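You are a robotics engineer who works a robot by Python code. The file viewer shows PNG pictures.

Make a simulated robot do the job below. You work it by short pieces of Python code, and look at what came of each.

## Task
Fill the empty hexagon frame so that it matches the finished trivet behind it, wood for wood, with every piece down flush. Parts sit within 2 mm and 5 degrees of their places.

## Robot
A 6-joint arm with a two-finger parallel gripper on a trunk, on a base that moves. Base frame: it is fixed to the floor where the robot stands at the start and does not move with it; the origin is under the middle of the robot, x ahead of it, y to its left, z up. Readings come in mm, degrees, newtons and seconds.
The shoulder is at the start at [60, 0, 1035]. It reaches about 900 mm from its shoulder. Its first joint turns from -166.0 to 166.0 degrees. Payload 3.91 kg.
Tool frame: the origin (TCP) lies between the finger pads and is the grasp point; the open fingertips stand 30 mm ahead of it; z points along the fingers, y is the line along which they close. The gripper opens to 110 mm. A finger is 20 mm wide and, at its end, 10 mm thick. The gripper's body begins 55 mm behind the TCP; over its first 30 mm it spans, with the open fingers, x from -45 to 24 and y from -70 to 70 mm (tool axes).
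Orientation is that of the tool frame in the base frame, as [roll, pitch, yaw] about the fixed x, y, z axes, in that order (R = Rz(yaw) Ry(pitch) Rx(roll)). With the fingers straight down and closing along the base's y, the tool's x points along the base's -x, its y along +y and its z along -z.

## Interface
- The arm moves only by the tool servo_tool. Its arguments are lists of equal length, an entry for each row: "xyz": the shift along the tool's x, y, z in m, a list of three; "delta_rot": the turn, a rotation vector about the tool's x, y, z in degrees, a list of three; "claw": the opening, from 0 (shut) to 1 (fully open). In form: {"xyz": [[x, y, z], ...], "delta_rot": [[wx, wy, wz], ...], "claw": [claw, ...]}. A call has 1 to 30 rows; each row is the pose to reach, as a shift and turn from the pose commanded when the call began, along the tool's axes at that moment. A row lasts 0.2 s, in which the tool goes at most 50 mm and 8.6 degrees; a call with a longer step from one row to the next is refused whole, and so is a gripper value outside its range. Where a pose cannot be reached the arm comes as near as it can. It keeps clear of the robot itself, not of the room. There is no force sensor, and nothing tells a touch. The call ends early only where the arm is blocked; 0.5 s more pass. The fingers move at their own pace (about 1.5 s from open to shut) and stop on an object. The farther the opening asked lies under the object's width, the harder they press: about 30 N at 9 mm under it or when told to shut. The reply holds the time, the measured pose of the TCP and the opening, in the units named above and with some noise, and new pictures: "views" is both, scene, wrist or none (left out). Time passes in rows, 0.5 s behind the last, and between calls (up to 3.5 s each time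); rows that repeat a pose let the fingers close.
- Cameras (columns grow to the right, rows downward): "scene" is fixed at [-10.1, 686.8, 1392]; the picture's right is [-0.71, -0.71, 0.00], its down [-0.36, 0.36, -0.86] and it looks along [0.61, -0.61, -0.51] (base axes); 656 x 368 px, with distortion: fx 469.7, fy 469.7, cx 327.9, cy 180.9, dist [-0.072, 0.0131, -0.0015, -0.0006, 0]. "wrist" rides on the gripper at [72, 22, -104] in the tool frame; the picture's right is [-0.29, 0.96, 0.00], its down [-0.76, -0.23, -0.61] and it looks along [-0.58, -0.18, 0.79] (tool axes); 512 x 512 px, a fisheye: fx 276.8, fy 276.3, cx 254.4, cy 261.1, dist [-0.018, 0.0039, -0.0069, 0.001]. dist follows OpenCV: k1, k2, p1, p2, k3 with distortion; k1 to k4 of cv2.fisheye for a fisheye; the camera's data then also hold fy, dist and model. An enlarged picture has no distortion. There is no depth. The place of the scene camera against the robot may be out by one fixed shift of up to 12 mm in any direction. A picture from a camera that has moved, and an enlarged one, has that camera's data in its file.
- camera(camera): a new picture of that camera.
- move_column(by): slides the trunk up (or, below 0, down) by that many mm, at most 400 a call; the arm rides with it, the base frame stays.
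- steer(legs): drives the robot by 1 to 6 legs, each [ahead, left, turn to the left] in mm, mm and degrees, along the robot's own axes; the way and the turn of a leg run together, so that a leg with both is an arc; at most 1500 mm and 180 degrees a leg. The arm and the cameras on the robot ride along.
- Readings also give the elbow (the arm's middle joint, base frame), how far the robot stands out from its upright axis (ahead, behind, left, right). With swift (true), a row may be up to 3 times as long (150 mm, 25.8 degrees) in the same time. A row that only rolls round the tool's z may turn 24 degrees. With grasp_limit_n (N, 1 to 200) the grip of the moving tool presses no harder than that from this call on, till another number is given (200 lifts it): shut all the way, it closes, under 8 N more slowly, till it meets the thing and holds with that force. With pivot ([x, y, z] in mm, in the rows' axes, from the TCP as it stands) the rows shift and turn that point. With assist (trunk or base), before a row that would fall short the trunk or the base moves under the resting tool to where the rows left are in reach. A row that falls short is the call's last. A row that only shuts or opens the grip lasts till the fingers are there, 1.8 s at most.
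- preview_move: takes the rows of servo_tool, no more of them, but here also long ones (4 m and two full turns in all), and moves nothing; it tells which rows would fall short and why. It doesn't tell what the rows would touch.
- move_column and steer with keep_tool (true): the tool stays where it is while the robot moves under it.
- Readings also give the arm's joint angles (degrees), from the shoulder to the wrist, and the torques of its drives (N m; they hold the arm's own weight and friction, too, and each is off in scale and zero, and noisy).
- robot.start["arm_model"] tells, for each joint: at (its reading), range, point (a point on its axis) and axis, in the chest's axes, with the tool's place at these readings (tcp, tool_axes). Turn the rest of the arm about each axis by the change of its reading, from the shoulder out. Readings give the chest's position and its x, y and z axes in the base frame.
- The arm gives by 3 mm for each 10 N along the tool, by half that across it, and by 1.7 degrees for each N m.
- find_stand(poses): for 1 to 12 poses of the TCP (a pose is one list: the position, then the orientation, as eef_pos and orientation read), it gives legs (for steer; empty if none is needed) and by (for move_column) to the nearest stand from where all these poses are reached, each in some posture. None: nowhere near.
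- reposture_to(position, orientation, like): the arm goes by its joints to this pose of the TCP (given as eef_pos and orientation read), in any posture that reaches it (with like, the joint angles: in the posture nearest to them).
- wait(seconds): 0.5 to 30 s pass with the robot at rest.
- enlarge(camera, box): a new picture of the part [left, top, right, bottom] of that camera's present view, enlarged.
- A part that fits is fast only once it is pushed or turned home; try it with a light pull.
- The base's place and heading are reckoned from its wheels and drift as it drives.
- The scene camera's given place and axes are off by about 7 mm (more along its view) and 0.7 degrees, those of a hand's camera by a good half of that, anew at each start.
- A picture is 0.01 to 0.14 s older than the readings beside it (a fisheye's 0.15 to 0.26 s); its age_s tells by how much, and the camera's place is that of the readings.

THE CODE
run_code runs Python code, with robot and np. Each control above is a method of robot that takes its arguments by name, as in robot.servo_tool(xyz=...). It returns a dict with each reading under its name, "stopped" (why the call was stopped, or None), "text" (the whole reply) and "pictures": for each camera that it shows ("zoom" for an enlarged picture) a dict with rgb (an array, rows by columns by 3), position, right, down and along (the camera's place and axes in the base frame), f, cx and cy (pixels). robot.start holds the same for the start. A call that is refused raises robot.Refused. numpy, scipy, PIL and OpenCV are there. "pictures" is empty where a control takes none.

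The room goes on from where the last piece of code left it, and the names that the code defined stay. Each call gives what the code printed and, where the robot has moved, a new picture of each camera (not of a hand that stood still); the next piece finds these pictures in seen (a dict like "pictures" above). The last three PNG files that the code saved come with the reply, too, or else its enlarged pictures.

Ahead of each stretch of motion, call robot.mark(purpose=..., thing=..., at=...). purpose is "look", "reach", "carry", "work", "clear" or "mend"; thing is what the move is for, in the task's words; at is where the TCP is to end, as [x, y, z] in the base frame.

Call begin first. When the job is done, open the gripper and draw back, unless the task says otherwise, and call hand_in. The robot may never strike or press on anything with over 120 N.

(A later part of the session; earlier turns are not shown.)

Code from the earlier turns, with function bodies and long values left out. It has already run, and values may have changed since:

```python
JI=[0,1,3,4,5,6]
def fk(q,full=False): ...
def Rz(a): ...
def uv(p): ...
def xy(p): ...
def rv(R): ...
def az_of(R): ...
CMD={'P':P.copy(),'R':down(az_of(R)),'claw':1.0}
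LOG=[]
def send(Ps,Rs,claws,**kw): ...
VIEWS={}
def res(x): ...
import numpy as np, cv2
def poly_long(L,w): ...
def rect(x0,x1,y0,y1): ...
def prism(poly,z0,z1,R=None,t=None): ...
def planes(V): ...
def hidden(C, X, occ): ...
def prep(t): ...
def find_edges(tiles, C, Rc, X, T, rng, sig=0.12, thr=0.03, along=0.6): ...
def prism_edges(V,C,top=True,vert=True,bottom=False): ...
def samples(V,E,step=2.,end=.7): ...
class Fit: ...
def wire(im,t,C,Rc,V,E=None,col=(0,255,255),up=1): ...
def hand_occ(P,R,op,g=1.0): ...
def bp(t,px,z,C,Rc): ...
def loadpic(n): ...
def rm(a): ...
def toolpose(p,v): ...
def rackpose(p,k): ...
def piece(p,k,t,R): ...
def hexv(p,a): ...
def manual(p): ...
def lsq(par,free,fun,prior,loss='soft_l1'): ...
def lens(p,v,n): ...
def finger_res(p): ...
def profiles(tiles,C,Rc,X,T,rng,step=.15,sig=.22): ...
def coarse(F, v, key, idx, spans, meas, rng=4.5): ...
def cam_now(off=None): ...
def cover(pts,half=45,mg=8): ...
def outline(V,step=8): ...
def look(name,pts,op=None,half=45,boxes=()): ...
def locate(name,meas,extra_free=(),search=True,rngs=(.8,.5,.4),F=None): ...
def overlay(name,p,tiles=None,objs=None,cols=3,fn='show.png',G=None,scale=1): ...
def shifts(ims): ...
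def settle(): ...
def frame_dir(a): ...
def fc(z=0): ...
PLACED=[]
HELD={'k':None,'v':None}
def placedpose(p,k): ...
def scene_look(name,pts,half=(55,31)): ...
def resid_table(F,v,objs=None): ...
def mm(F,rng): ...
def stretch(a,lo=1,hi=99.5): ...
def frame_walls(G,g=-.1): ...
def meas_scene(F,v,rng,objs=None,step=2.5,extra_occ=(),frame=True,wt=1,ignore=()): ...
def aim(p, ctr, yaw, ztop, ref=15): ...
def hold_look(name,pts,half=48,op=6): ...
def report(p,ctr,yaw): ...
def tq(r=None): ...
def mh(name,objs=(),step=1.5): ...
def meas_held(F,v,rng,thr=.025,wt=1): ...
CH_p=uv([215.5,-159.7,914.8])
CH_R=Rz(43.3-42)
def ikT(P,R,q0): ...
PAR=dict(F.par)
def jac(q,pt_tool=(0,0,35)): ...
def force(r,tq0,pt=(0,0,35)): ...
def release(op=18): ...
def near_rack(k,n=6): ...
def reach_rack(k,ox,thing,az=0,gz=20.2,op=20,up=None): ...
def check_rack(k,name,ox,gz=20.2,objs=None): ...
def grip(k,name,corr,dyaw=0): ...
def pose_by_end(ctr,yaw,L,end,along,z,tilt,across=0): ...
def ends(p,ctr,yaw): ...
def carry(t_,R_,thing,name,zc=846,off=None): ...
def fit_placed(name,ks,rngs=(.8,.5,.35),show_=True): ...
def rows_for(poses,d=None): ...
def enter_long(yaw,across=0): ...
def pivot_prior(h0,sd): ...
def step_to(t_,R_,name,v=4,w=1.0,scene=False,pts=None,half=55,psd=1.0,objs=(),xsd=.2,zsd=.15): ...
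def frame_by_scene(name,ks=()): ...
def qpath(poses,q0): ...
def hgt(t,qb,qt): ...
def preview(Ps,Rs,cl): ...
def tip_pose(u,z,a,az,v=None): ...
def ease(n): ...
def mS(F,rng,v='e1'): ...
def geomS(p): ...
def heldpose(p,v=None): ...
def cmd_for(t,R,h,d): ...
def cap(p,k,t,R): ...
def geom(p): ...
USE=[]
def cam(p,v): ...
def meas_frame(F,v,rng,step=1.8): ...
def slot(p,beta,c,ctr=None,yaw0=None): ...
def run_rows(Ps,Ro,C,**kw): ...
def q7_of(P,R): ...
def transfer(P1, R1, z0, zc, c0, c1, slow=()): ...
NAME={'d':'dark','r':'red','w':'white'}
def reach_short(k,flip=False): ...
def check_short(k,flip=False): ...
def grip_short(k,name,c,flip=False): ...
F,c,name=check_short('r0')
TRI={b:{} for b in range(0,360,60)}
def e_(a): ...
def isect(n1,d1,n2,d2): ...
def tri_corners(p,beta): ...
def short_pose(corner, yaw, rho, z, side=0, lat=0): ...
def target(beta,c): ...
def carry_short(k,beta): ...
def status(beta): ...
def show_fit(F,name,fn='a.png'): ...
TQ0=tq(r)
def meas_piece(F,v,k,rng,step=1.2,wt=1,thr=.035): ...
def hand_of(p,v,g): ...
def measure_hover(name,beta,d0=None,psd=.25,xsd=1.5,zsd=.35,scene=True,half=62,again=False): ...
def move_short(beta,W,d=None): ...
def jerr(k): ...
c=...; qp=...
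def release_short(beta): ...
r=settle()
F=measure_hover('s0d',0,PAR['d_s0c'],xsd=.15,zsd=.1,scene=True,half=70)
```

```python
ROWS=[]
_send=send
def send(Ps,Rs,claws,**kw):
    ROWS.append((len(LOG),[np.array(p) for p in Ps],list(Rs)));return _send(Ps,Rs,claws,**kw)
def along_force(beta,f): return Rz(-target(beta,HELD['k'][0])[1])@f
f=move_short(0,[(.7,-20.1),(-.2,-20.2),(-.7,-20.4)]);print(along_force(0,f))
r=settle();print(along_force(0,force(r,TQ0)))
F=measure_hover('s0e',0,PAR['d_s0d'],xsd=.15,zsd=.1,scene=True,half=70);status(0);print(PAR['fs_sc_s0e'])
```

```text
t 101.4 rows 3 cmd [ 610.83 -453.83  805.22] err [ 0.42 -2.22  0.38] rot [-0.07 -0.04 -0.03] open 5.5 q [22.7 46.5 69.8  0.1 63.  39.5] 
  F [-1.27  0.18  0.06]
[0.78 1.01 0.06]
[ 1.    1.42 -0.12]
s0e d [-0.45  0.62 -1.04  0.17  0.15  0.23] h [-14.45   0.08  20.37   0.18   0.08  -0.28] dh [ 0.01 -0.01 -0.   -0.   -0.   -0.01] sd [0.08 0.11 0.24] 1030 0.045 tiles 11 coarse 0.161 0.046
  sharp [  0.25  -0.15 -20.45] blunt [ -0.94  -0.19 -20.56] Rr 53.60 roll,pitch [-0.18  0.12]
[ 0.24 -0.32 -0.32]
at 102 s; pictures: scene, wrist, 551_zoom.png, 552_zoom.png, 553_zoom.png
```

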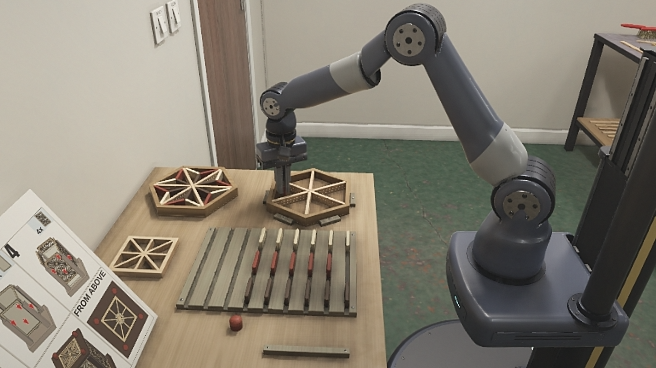

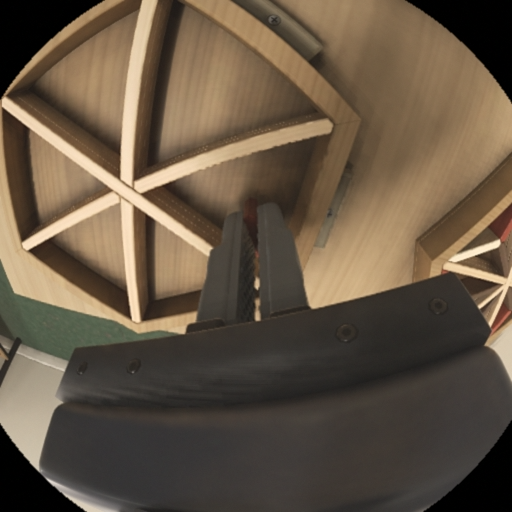

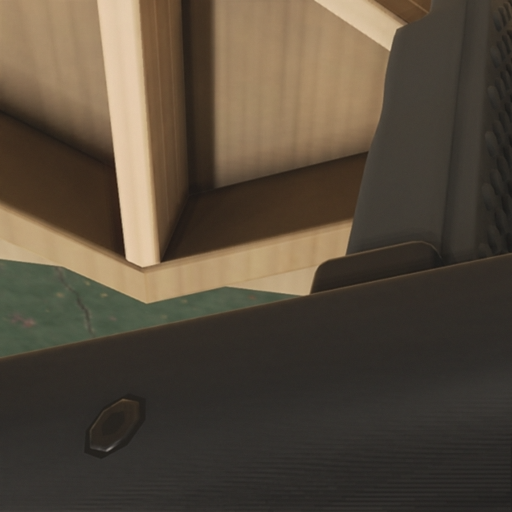

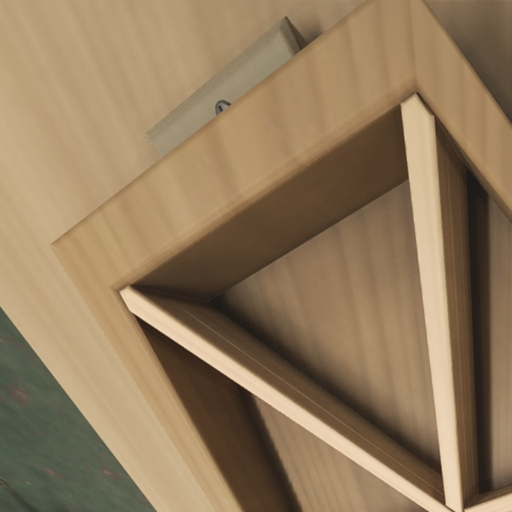

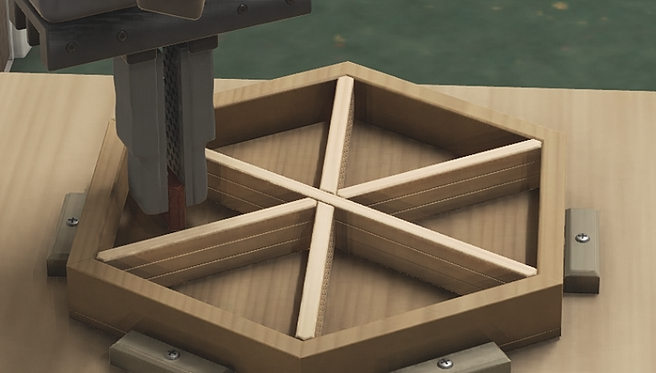

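```python
import inspect
a=robot.camera(camera='scene')['pictures']['scene']['rgb'];b=robot.camera(camera='wrist')['pictures']['wrist']['rgb']
from PIL import Image
Image.fromarray(a).resize((1312,736),Image.LANCZOS).save('sc.png');Image.fromarray(b).resize((1024,1024),Image.LANCZOS).save('wr.png')
for k,v in PAR.items():
    if v is not None and k.startswith(('d_',)): print(k,np.round(v,2))
```

```text
d_sc [11.14 -0.9   2.09  0.69  0.48 -0.43]
d_v0 [ 0.03  0.45  0.26  0.01  0.03 -0.11]
d_v1 [ 0.1   1.58 -1.52  0.12  0.08 -0.25]
d_v2 [-3.79 -1.94 -0.01  0.07  0.2   0.68]
d_v3 [-0.42 -0.35  0.12 -0.09  0.02  0.13]
d_h0 [-2.22 -0.29 -1.01  0.03  0.06 -0.08]
d_h1 [-2.12 -0.59 -0.69 -0.01  0.06  0.08]
d_h2 [-1.85 -0.86  9.62  0.03 -0.01 -0.1 ]
d_h3 [ 0.51 -0.67 -0.45  0.09 -0.28 -0.16]
d_h4 [ 0.52 -0.39 -0.76 -0.05 -0.27 -0.07]
d_h5 [ 0.38 -0.43 -1.01  0.23 -0.31  0.01]
d_h6 [ 0.2  -0.67 -0.94  0.15 -0.23 -0.01]
d_g1 [ 0.28 -0.47  0.21  0.19 -0.12 -0.36]
d_b0 [-0.28  1.01 -1.35  0.16 -0.12  0.09]
d_b1 [-0.41  0.43  0.83 -0.03 -0.06  0.15]
d_b2 [-0.06  0.59 -0.59 -0.06 -0.03  0.09]
d_b3 [-0.26  0.29 -0.13 -0.26 -0.02  0.16]
d_b4 [-0.5  -0.75 -0.96  0.14  0.22  0.22]
d_b5 [-0.75 -0.8  -0.8   0.19  0.08  0.26]
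d_b6 [-0.22 -0.38 -0.43  0.13  0.14  0.32]
d_g2 [-1.03 -0.46 -1.01  0.16 -0.24 -0.17]
d_e0 [0. 0. 0. 0. 0. 0.]
d_e1 [0. 0. 0. 0. 0. 0.]
d_e2 [0. 0. 0. 0. 0. 0.]
d_e3 [-0.91  0.54 -0.51 -0.01 -0.01 -0.13]
d_c0 [-1.21 -1.54 -1.75  0.4   0.16  0.1 ]
d_c1 [ 0.02 -1.02 -0.72  0.19  0.24  0.14]
d_c2 [-0.1  -1.06 -0.21  0.31 -0.    0.24]
d_c3 [-0.76 -0.61 -0.26  0.01 -0.02  0.2 ]
d_g_r0 [-0.79  1.1  -0.21  0.14 -0.13  0.01]
d_s0 [ 0.26 -0.63 -1.33 -0.01  0.33 -0.15]
d_s0b [ 1.09 -0.71  1.15  0.17  0.23  0.12]
d_s0c [ 1.16 -0.8  -1.56  0.34  0.3   0.03]
d_s0d [-0.02 -0.17 -0.9   0.19  0.36  0.3 ]
d_s0e [-0.45  0.62 -1.04  0.17  0.15  0.23]
at 102 s; pictures: sc.png, wr.png
```

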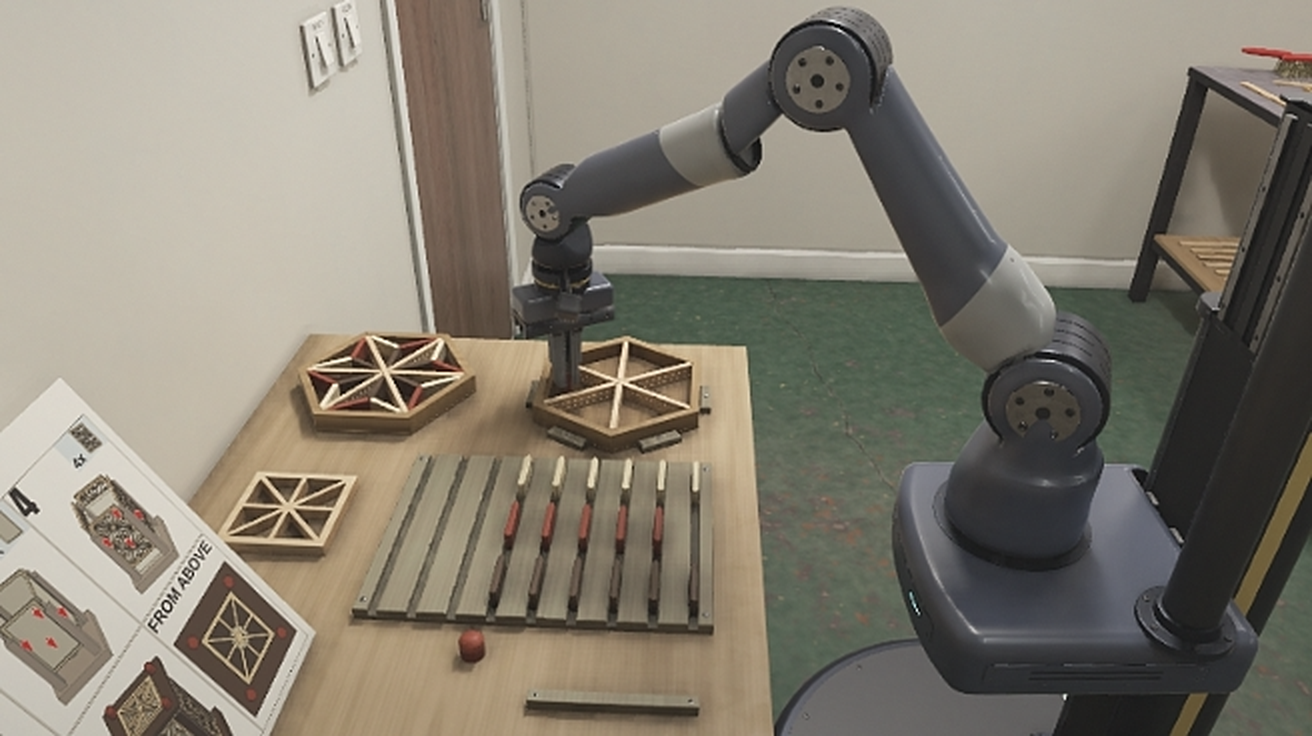

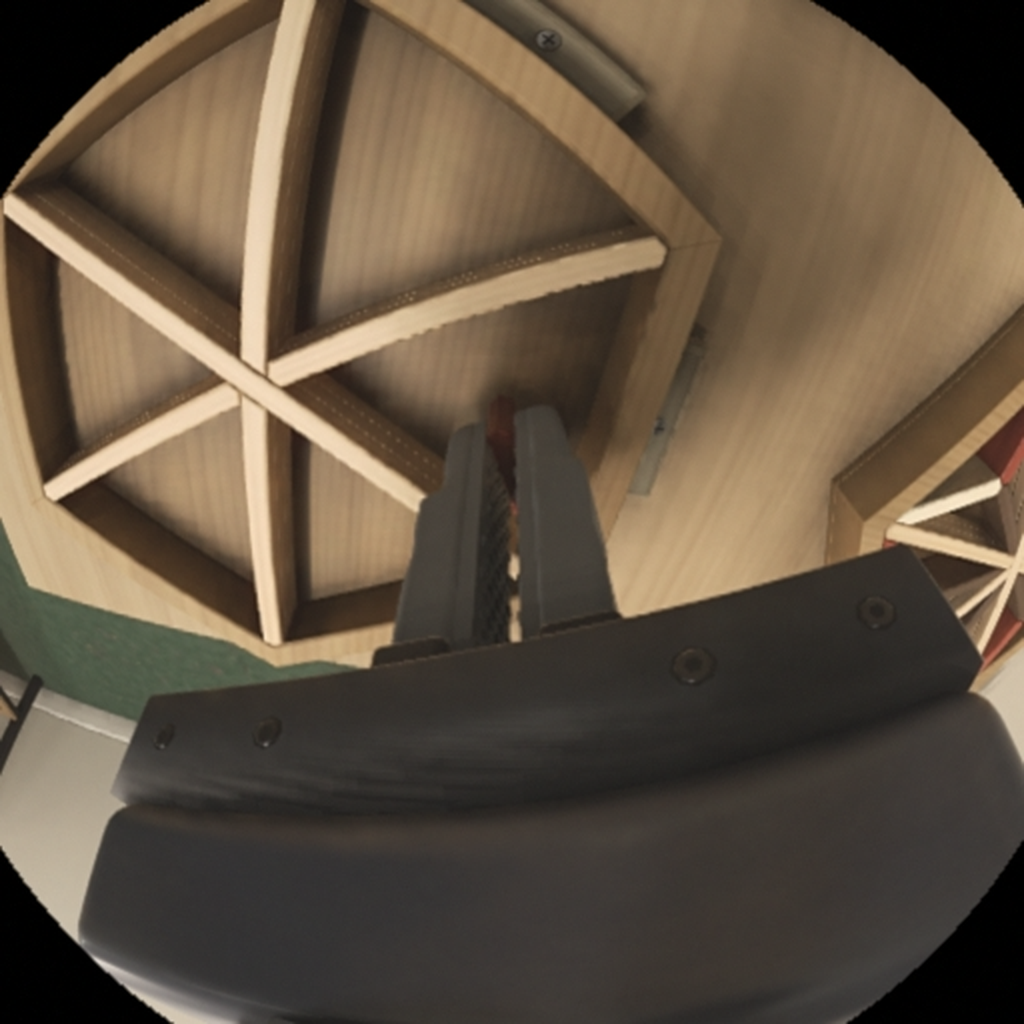

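```python
release_short(0)
k='d0';r=reach_short(k);r=settle()
F,c,name=check_short(k);print('corr',c)
show_fit(F,name)
```

```text
t 102.5 rows 1 cmd [ 610.83 -453.83  805.22] err [ 0.85 -0.85  0.58] rot [ 0.05  0.15 -0.14] open 10.0 q [22.6 46.7 69.5  0.1 63.3 39.7] 
  F after [-0.13  0.    1.48]
t 107.2 rows 20 cmd [451.11 -95.81 805.29] err [-0.73 -1.03  0.41] rot [-0.3   0.1  -0.12] open 17.6 q [-24.7  27.2 103.3  -0.2  49.6 116.6] 
Traceback (most recent call last):
  File "code90", line 3, in <module>
    F,c,name=check_short(k);print('corr',c)
             ~~~~~~~~~~~^^^
  File "code78", line 29, in check_short
    vis=[o for o in INRACK if o!=k and (~hidden(W['position'],G[o][:6],hand_occ(CMD['P'],CMD['R'],18,0))).sum()>=4]
                                                              ~^^^
KeyError: 'w0'
at 108 s; pictures: scene, wrist
```

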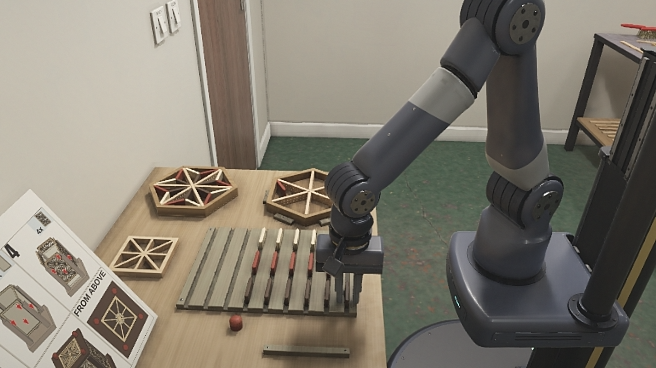

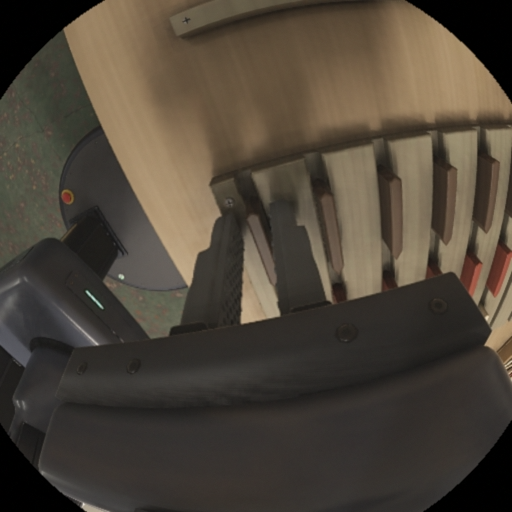

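```python
_check_short=check_short
def check_short(k,flip=False):
    USE[:]=[];return _check_short(k,flip)
F,c,name=check_short(k);print('corr',c)
show_fit(F,name)
T=scene_look('chk0',[fc(785)]);Image.fromarray(T['tiles'][0]['rgb']).save('b.png')
```

```text
g_d0 off [-1.38  0.44 -0.65 -0.06  0.04 -0.11] sd [0.04 0.16 0.13 0.1  0.05 0.06] n,med 219 0.035 ('coarse', array([-1.2 ,  1.2 ,  0.  , -0.33]), np.float64(0.247), np.float64(0.045))
corr [ 1.08 -0.64  0.25]
at 108 s; pictures: a.png, b.png
```

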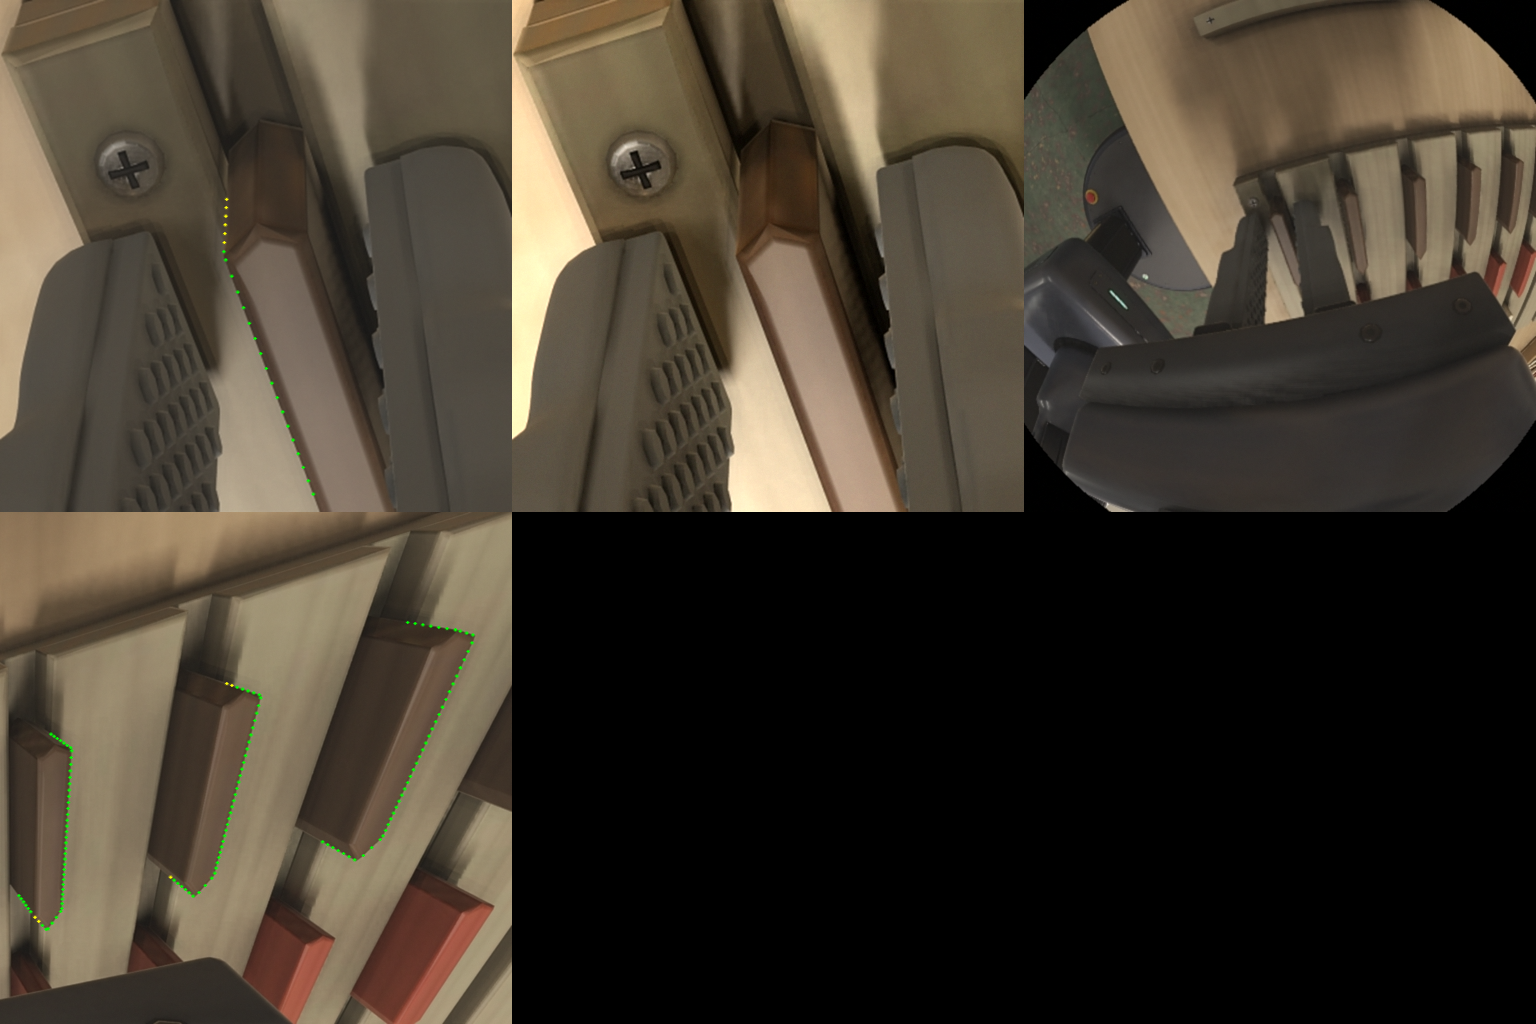

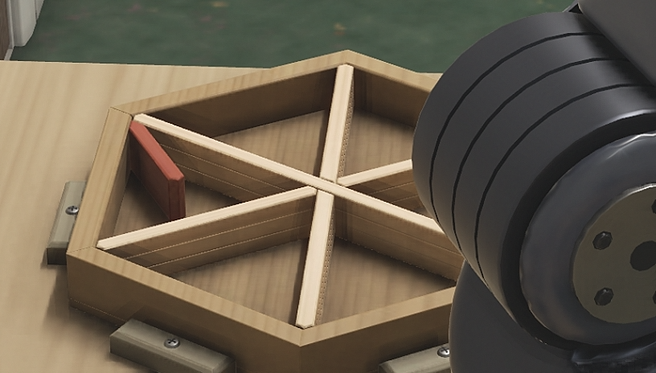

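```python
r=grip_short(k,name,c)
r=carry_short(k,0);r=settle();TQ0=tq(r)
F=measure_hover('s1',0);status(0);show_fit(F,'s1')
```

```text
t 108.4 rows 2 cmd [452.19 -96.46 805.29] err [-0.05 -1.57  0.51] rot [-0.1   0.3  -0.02] open 5.7 q [-24.3  27.4 103.    0.2  49.7 116. ] 
t 112.9 rows 19 cmd [ 591.2  -441.41  827.63] err [ 0.96 -2.95 -0.53] rot [-0.18  0.35 -0.17] open 5.7 q [ 22.   42.2  73.6  -0.5  64.3 160.3] 
s1 d [ 0.05 -0.19 -2.21 -0.13  0.08  0.19] h [-13.5    0.18  20.53   0.13   0.06  -0.2 ] dh [-0.72 -0.    0.57  0.01  0.06  0.02] sd [0.07 0.11 0.22] 865 0.038 tiles 8 coarse 0.157 0.053
  sharp [0.75 0.17 0.52] blunt [-0.22  0.22  0.55] Rr 53.37 roll,pitch [-0.22 -0.04]
  nb r0 sharp [0.24 0.09] blunt [-0.92 -0.18]
at 113 s; pictures: scene, wrist, a.png
```

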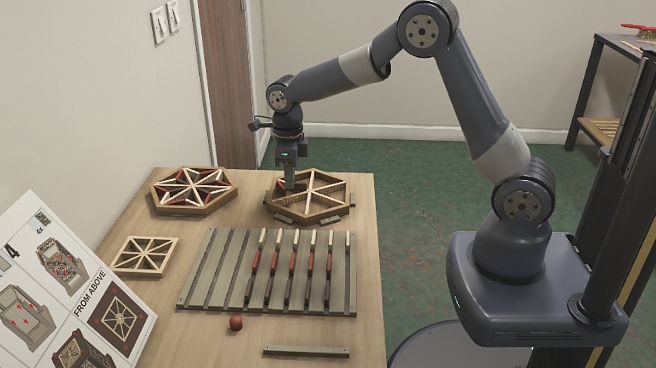

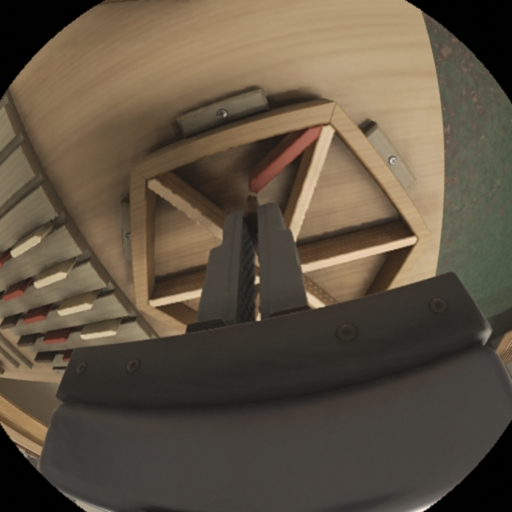

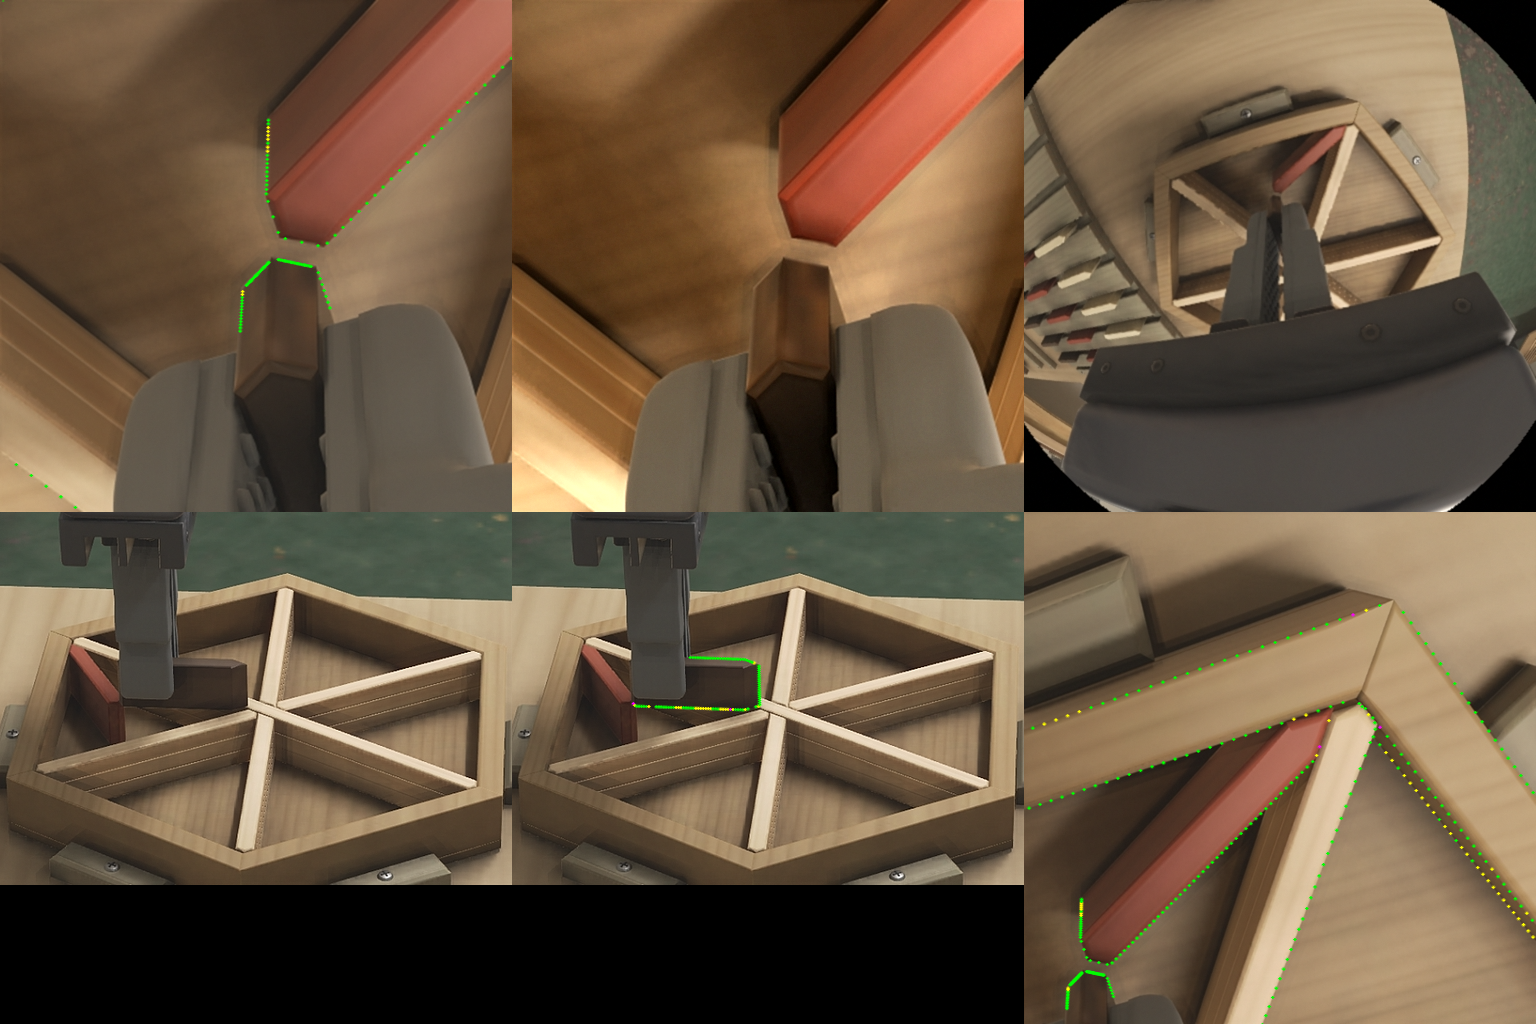

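```python
f=move_short(0,[(.9,-1,.5),(.9,-3.5,.6)])
if f[2]<3 and np.linalg.norm(f)<4:
    f=move_short(0,[(.9,-8,.6),(.9,-14,.6),(.7,-18,.5),(.2,-19.6,.3),(-.6,-19.9,.1),(-1.0,-20.1,0)])
    r=settle();print(along_force(0,force(r,TQ0)))
    F=measure_hover('s1b',0,PAR['d_s1'],xsd=.15,zsd=.1);status(0);show_fit(F,'s1b')
```

```text
t 114.0 rows 2 cmd [ 591.37 -441.33  823.59] err [ 1.01 -2.04  0.41] rot [ 0.1   0.32 -0.18] open 5.7 q [ 22.   42.4  73.4   0.   64.4 159.5] 
  F [ 1.26 -0.81  3.83]
at 114 s; pictures: scene, wrist
```

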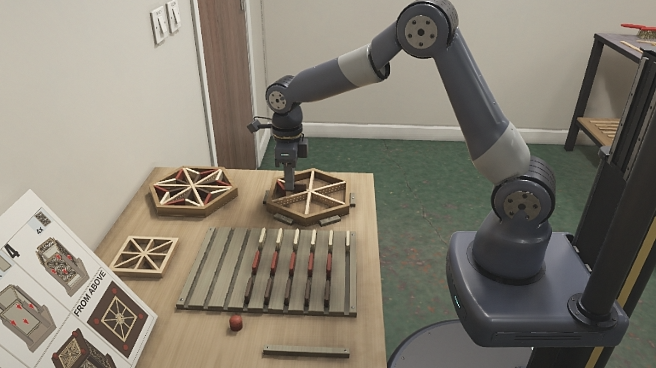

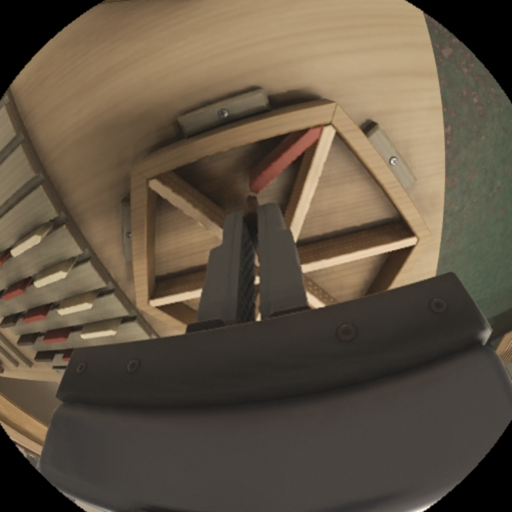

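```python
r=settle();print(force(r,TQ0))
F=measure_hover('s1b',0,PAR['d_s1'],xsd=.15,zsd=.1,psd=.8);status(0);show_fit(F,'s1b')
for l in LOG[-5:]: print(np.round(tq(l[2]),2),np.round(l[2]['joint angles'],2))
```

```text
[ 0.29 -0.68  1.35]
s1b d [ 0.34  0.79 -0.18  0.06  0.16  0.15] h [-13.57   0.19  20.58   0.13   0.2   -0.19] dh [-0.08  0.01  0.05  0.01  0.14  0.  ] sd [0.13 0.13 0.52] 799 0.036 tiles 8 coarse 0.133 0.05
  sharp [ 1.24  0.83 -1.53] blunt [ 0.18  1.26 -1.47] Rr 53.47 roll,pitch [ 0.19 -0.06]
  nb r0 sharp [0.2  0.08] blunt [-1.11  0.09]
[  0.54 -13.    -5.7   -0.17  -0.15   0.13] [-24.3  27.4   0.  103.    0.2  49.7 116. ]
[  0.4  -18.54  -7.16  -0.13  -0.02   0.15] [ 22.   42.2   0.   73.6  -0.5  64.3 160.3]
[  0.66 -18.04  -7.35  -0.08   0.     0.11] [ 22.   42.2   0.   73.6  -0.5  64.3 160.3]
[  0.13 -16.99  -5.49  -0.09   0.29   0.17] [ 22.   42.4   0.   73.4   0.   64.4 159.5]
[  0.87 -18.28  -6.61   0.14   0.07   0.07] [ 22.   42.5   0.   73.6   0.   64.1 159.5]
at 115 s; pictures: scene, wrist, a.png
```

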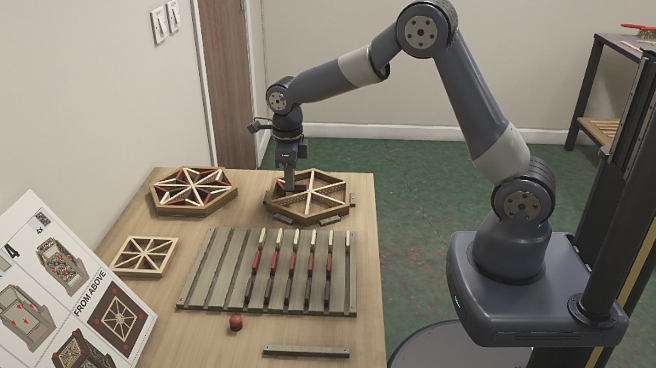

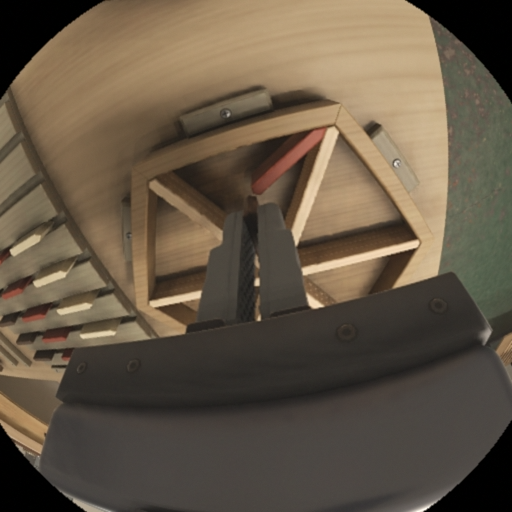

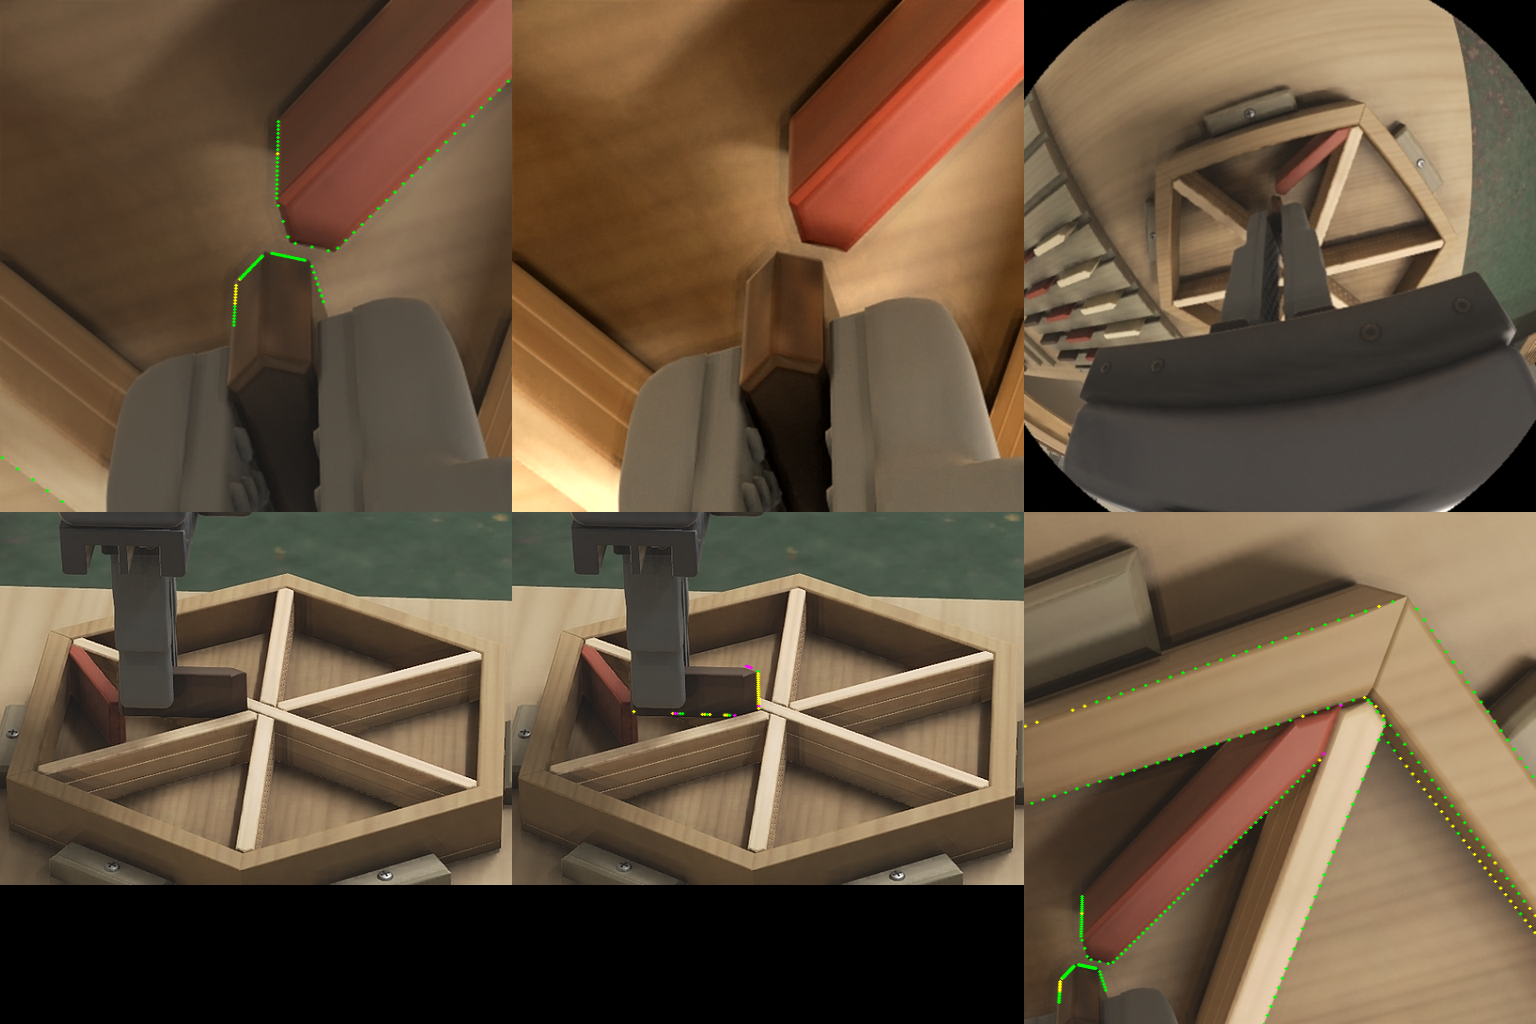

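```python
p=robot.camera(camera='wrist');print(p['text'][:600])
F=measure_hover('s1c',0,PAR['d_s1'],xsd=.15,zsd=.1,psd=.8);status(0);show_fit(F,'s1c')
print(LOG[-1][2]['text'])
```

```text
taken
s1c d [ 0.33  0.83 -0.15  0.04  0.14  0.16] h [-13.64   0.19  20.65   0.14   0.44  -0.19] dh [-0.07  0.01  0.07  0.01  0.24  0.  ] sd [0.12 0.13 0.51] 803 0.035 tiles 8 coarse 0.141 0.05
  sharp [ 1.27  0.81 -1.7 ] blunt [ 0.2   1.23 -1.41] Rr 53.47 roll,pitch [ 0.18 -0.31]
  nb r0 sharp [0.22 0.07] blunt [-1.11  0.12]
clock: 114.5
eef_pos: [735.9, 67.8, 823.1]
orientation: [-179.9, 0.3, 41.8]
opening: 5.7
joint angles: [22.0, 42.5, 0.0, 73.6, 0.0, 64.1, 159.5]
joint torques: [0.87, -18.28, -0.06, -6.61, 0.14, 0.07, 0.07]
elbow: [465.8, -37.3, 1204.5]
trunk travel left (down, up): [-355.0, 235.0]
robot x, y, heading: [212.9, -161.2, 43.3]
stands out: [634.0, 296.0, 296.0, 296.0]
chest position: [214.9, -160.4, 914.7]
chest axes: [[0.7277, 0.6859, -0.0009], [-0.6859, 0.7277, 0.0001], [0.0007, 0.0006, 1.0]]
at 115 s; pictures: a.png
```

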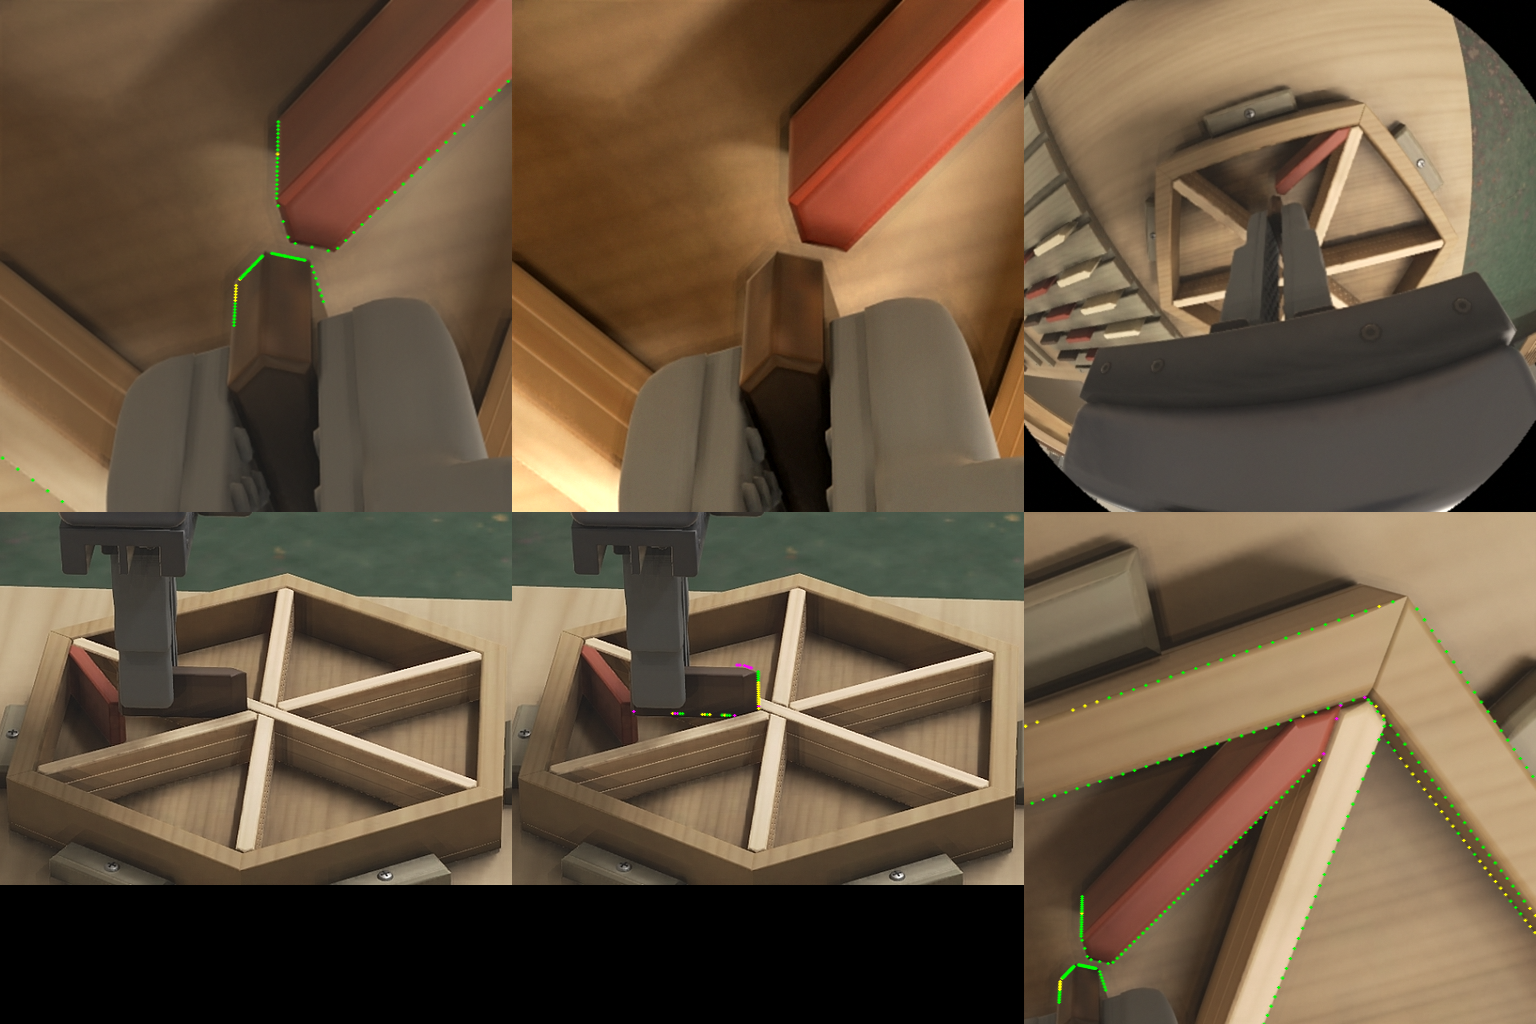

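```python
w=p['pictures']['wrist'];print({k:v for k,v in w.items() if k!='rgb'})
for l in LOG[-14:]:
    r=l[2];print(r['clock'],np.round(l[0],2),np.round(uv(np.array(r['eef_pos']))-l[0],2) if True else '',r['opening'],np.round(r['joint angles'],1))
```

```text
{'position': array([806.4,  99.8, 925.4]), 'right': array([ 0.42, -0.91, -0.  ]), 'down': array([-0.72, -0.33,  0.61]), 'along': array([-0.55, -0.26, -0.79]), 'f': 276.8, 'cx': 254.4, 'cy': 261.1, 'fy': 276.3, 'dist': array([-0.02,  0.  , -0.01,  0.  ]), 'model': 'fisheye', 'age_s': 0.254}
98.3 [ 609.15 -450.62  821.53] [ 2.42 -2.08 -0.73] 5.5 [22.5 45.4  0.  68.9  0.4 65.6 39. ]
98.8 [ 609.15 -450.62  821.53] [ 2.49 -2.15 -0.63] 5.5 [22.5 45.4  0.  68.8  0.4 65.6 39. ]
100.1 [ 609.16 -452.17  805.25] [ 0.47 -2.69  0.55] 5.5 [22.5 46.5  0.  69.9 -0.1 63.3 39.2]
100.6 [ 609.16 -452.17  805.25] [ 0.53 -2.61  0.65] 5.5 [22.5 46.5  0.  69.9 -0.1 63.3 39.2]
101.4 [ 610.83 -453.83  805.22] [ 0.42 -2.22  0.38] 5.5 [22.7 46.5  0.  69.8  0.1 63.  39.5]
101.9 [ 610.83 -453.83  805.22] [ 0.49 -2.14  0.48] 5.5 [22.6 46.6  0.  69.8  0.1 63.1 39.6]
102.5 [ 610.83 -453.83  805.22] [ 0.85 -0.85  0.58] 10.0 [22.6 46.7  0.  69.5  0.1 63.3 39.7]
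107.2 [451.11 -95.81 805.29] [-0.73 -1.03  0.41] 17.6 [-24.7  27.2   0.  103.3  -0.2  49.6 116.6]
107.7 [451.11 -95.81 805.29] [-0.73 -1.03  0.31] 17.6 [-24.7  27.2   0.  103.3  -0.2  49.6 116.6]
108.4 [452.19 -96.46 805.29] [-0.05 -1.57  0.51] 5.7 [-24.3  27.4   0.  103.    0.2  49.7 116. ]
112.9 [ 591.2  -441.41  827.63] [ 0.96 -2.95 -0.53] 5.7 [ 22.   42.2   0.   73.6  -0.5  64.3 160.3]
113.4 [ 591.2  -441.41  827.63] [ 0.96 -2.95 -0.43] 5.7 [ 22.   42.2   0.   73.6  -0.5  64.3 160.3]
114.0 [ 591.37 -441.33  823.59] [ 1.01 -2.04  0.41] 5.7 [ 22.   42.4   0.   73.4   0.   64.4 159.5]
114.5 [ 591.37 -441.33  823.59] [ 0.87 -0.7  -0.49] 5.7 [ 22.   42.5   0.   73.6   0.   64.1 159.5]
at 115 s; pictures: none, as the robot has not moved
```

```python
r=settle();print(force(r,TQ0),np.round(uv(np.array(r['eef_pos']))-CMD['P'],2))
PAR['h']=np.array([-13.5,.18,20.53,.13,.06,-.2])
F=measure_hover('s1c',0,PAR['d_s1'],xsd=.15,zsd=.1,psd=.5);status(0);show_fit(F,'s1c')
```

```text
[ 0.27 -0.36 -0.34] [ 0.45 -0.72 -0.49]
s1c d [-0.31  0.49 -1.86  0.03 -0.19  0.17] h [-13.52   0.16  20.56   0.14   0.03  -0.21] dh [-0.02 -0.02  0.03  0.01 -0.03 -0.01] sd [0.08 0.09 0.3 ] 844 0.039 tiles 8 coarse 0.163 0.052
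  sharp [ 0.87  0.38 -3.35] blunt [-0.21  0.78 -3.13] Rr 53.49 roll,pitch [ 0.17 -0.24]
  nb r0 sharp [0.24 0.08] blunt [-1.1   0.16]
at 115 s; pictures: scene, wrist, a.png
```

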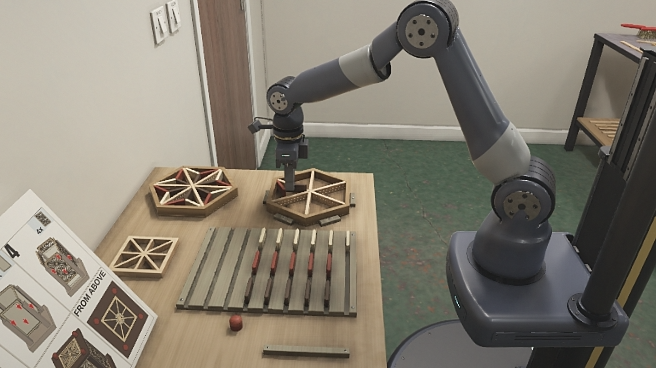

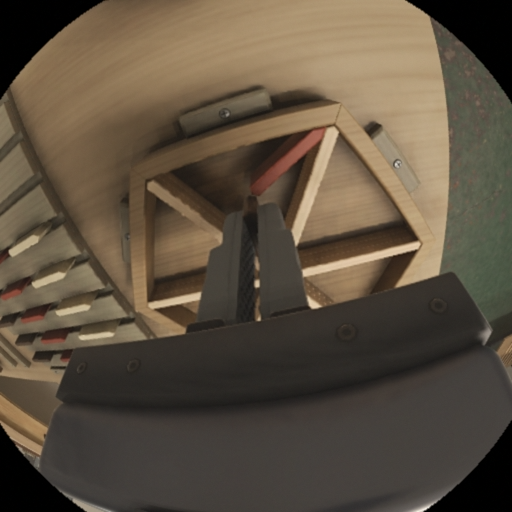

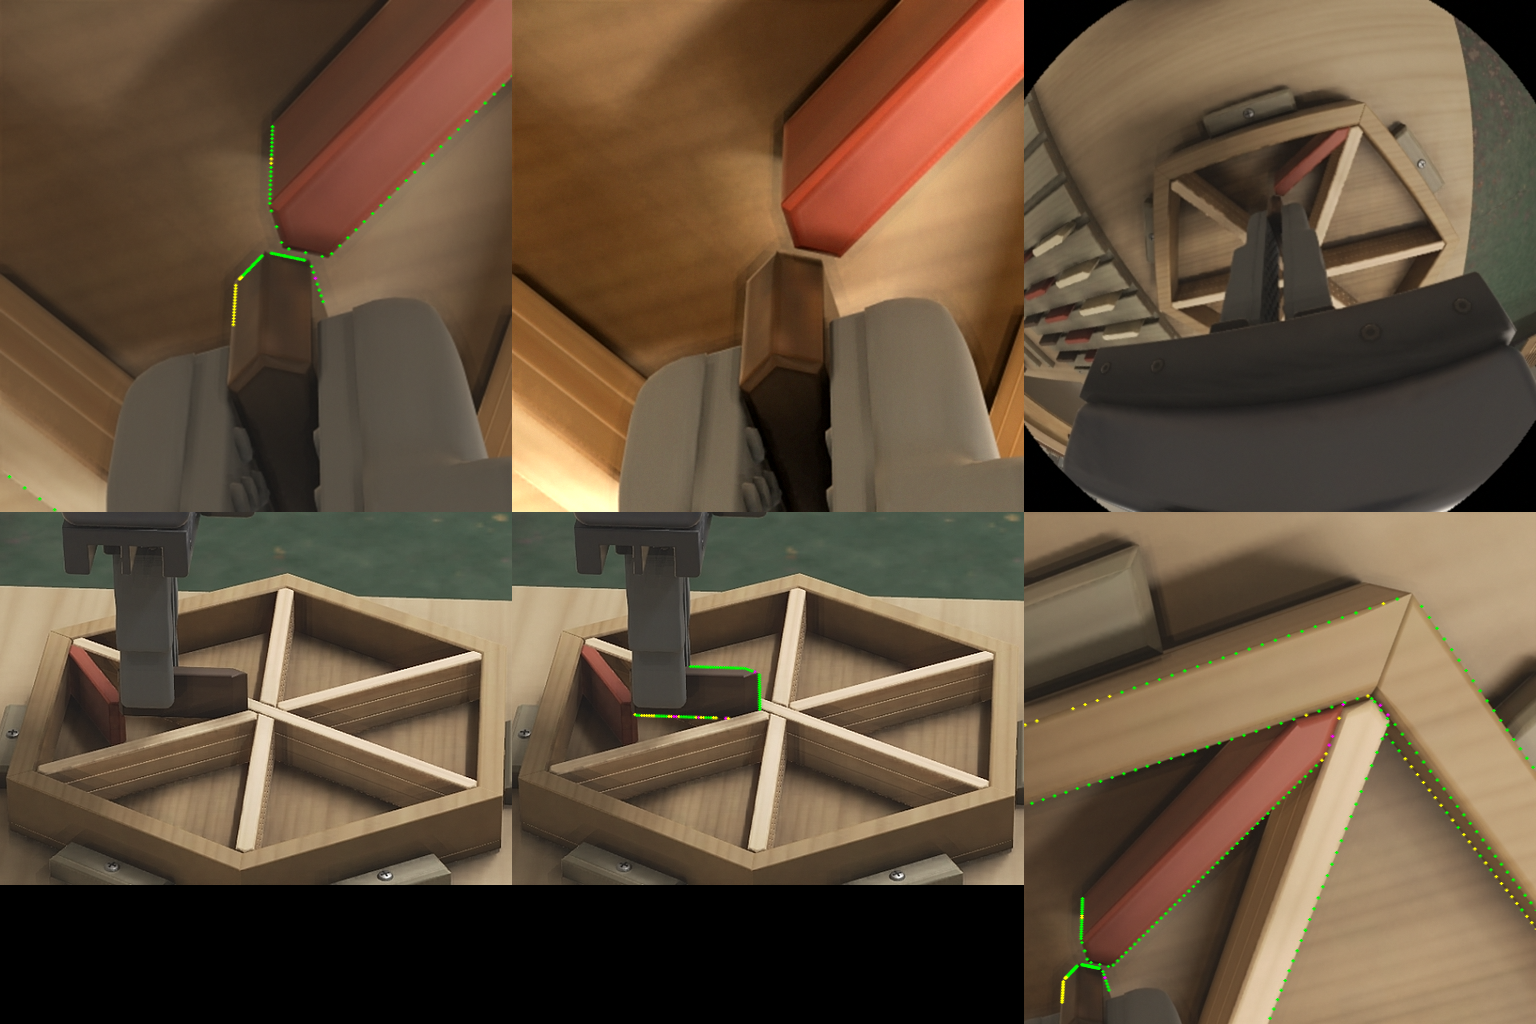

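```python
def rest(t=1.0):
    r=robot.wait(seconds=t);LOG.append((CMD['P'].copy(),CMD['R'].copy(),{k:v for k,v in r.items() if k!='pictures'}));return r
f=move_short(0,[(.9,-7,.5),(.9,-13,.5),(.7,-17.5,.4),(.1,-19.4,.2),(-.6,-19.8,.1),(-.9,-20.0,0),(-1.0,-20.1,0)])
r=rest(.8);print(along_force(0,force(r,TQ0)))
F=measure_hover('s1d',0,PAR['d_s1c'],xsd=.15,zsd=.1,scene=False);status(0);show_fit(F,'s1d')
```

```text
t 116.8 rows 7 cmd [ 589.68 -441.88  806.67] err [ 0.93 -2.57  1.23] rot [ 0.17  0.17 -0.15] open 5.7 q [ 22.2  43.7  74.7  -0.1  61.8 159.8] 
  F [ 1.68 -0.39 -1.01]
[ 1.48 -0.28 -0.3 ]
s1d d [ 0.71  0.17 -1.42  0.12 -0.15  0.07] h [-13.37   0.09  20.59   0.17   0.11  -0.25] dh [ 0.15 -0.07  0.04  0.03  0.08 -0.05] sd [0.1  0.11 0.24] 613 0.036 tiles 9 coarse 0.139 0.052
  sharp [  0.38  -0.08 -19.7 ] blunt [ -0.84  -0.08 -19.67] Rr 53.63 roll,pitch [ 0.12 -0.04]
  nb r0 sharp [ 0.75 -0.11] blunt [-0.88 -0.02]
at 118 s; pictures: scene, wrist, a.png
```

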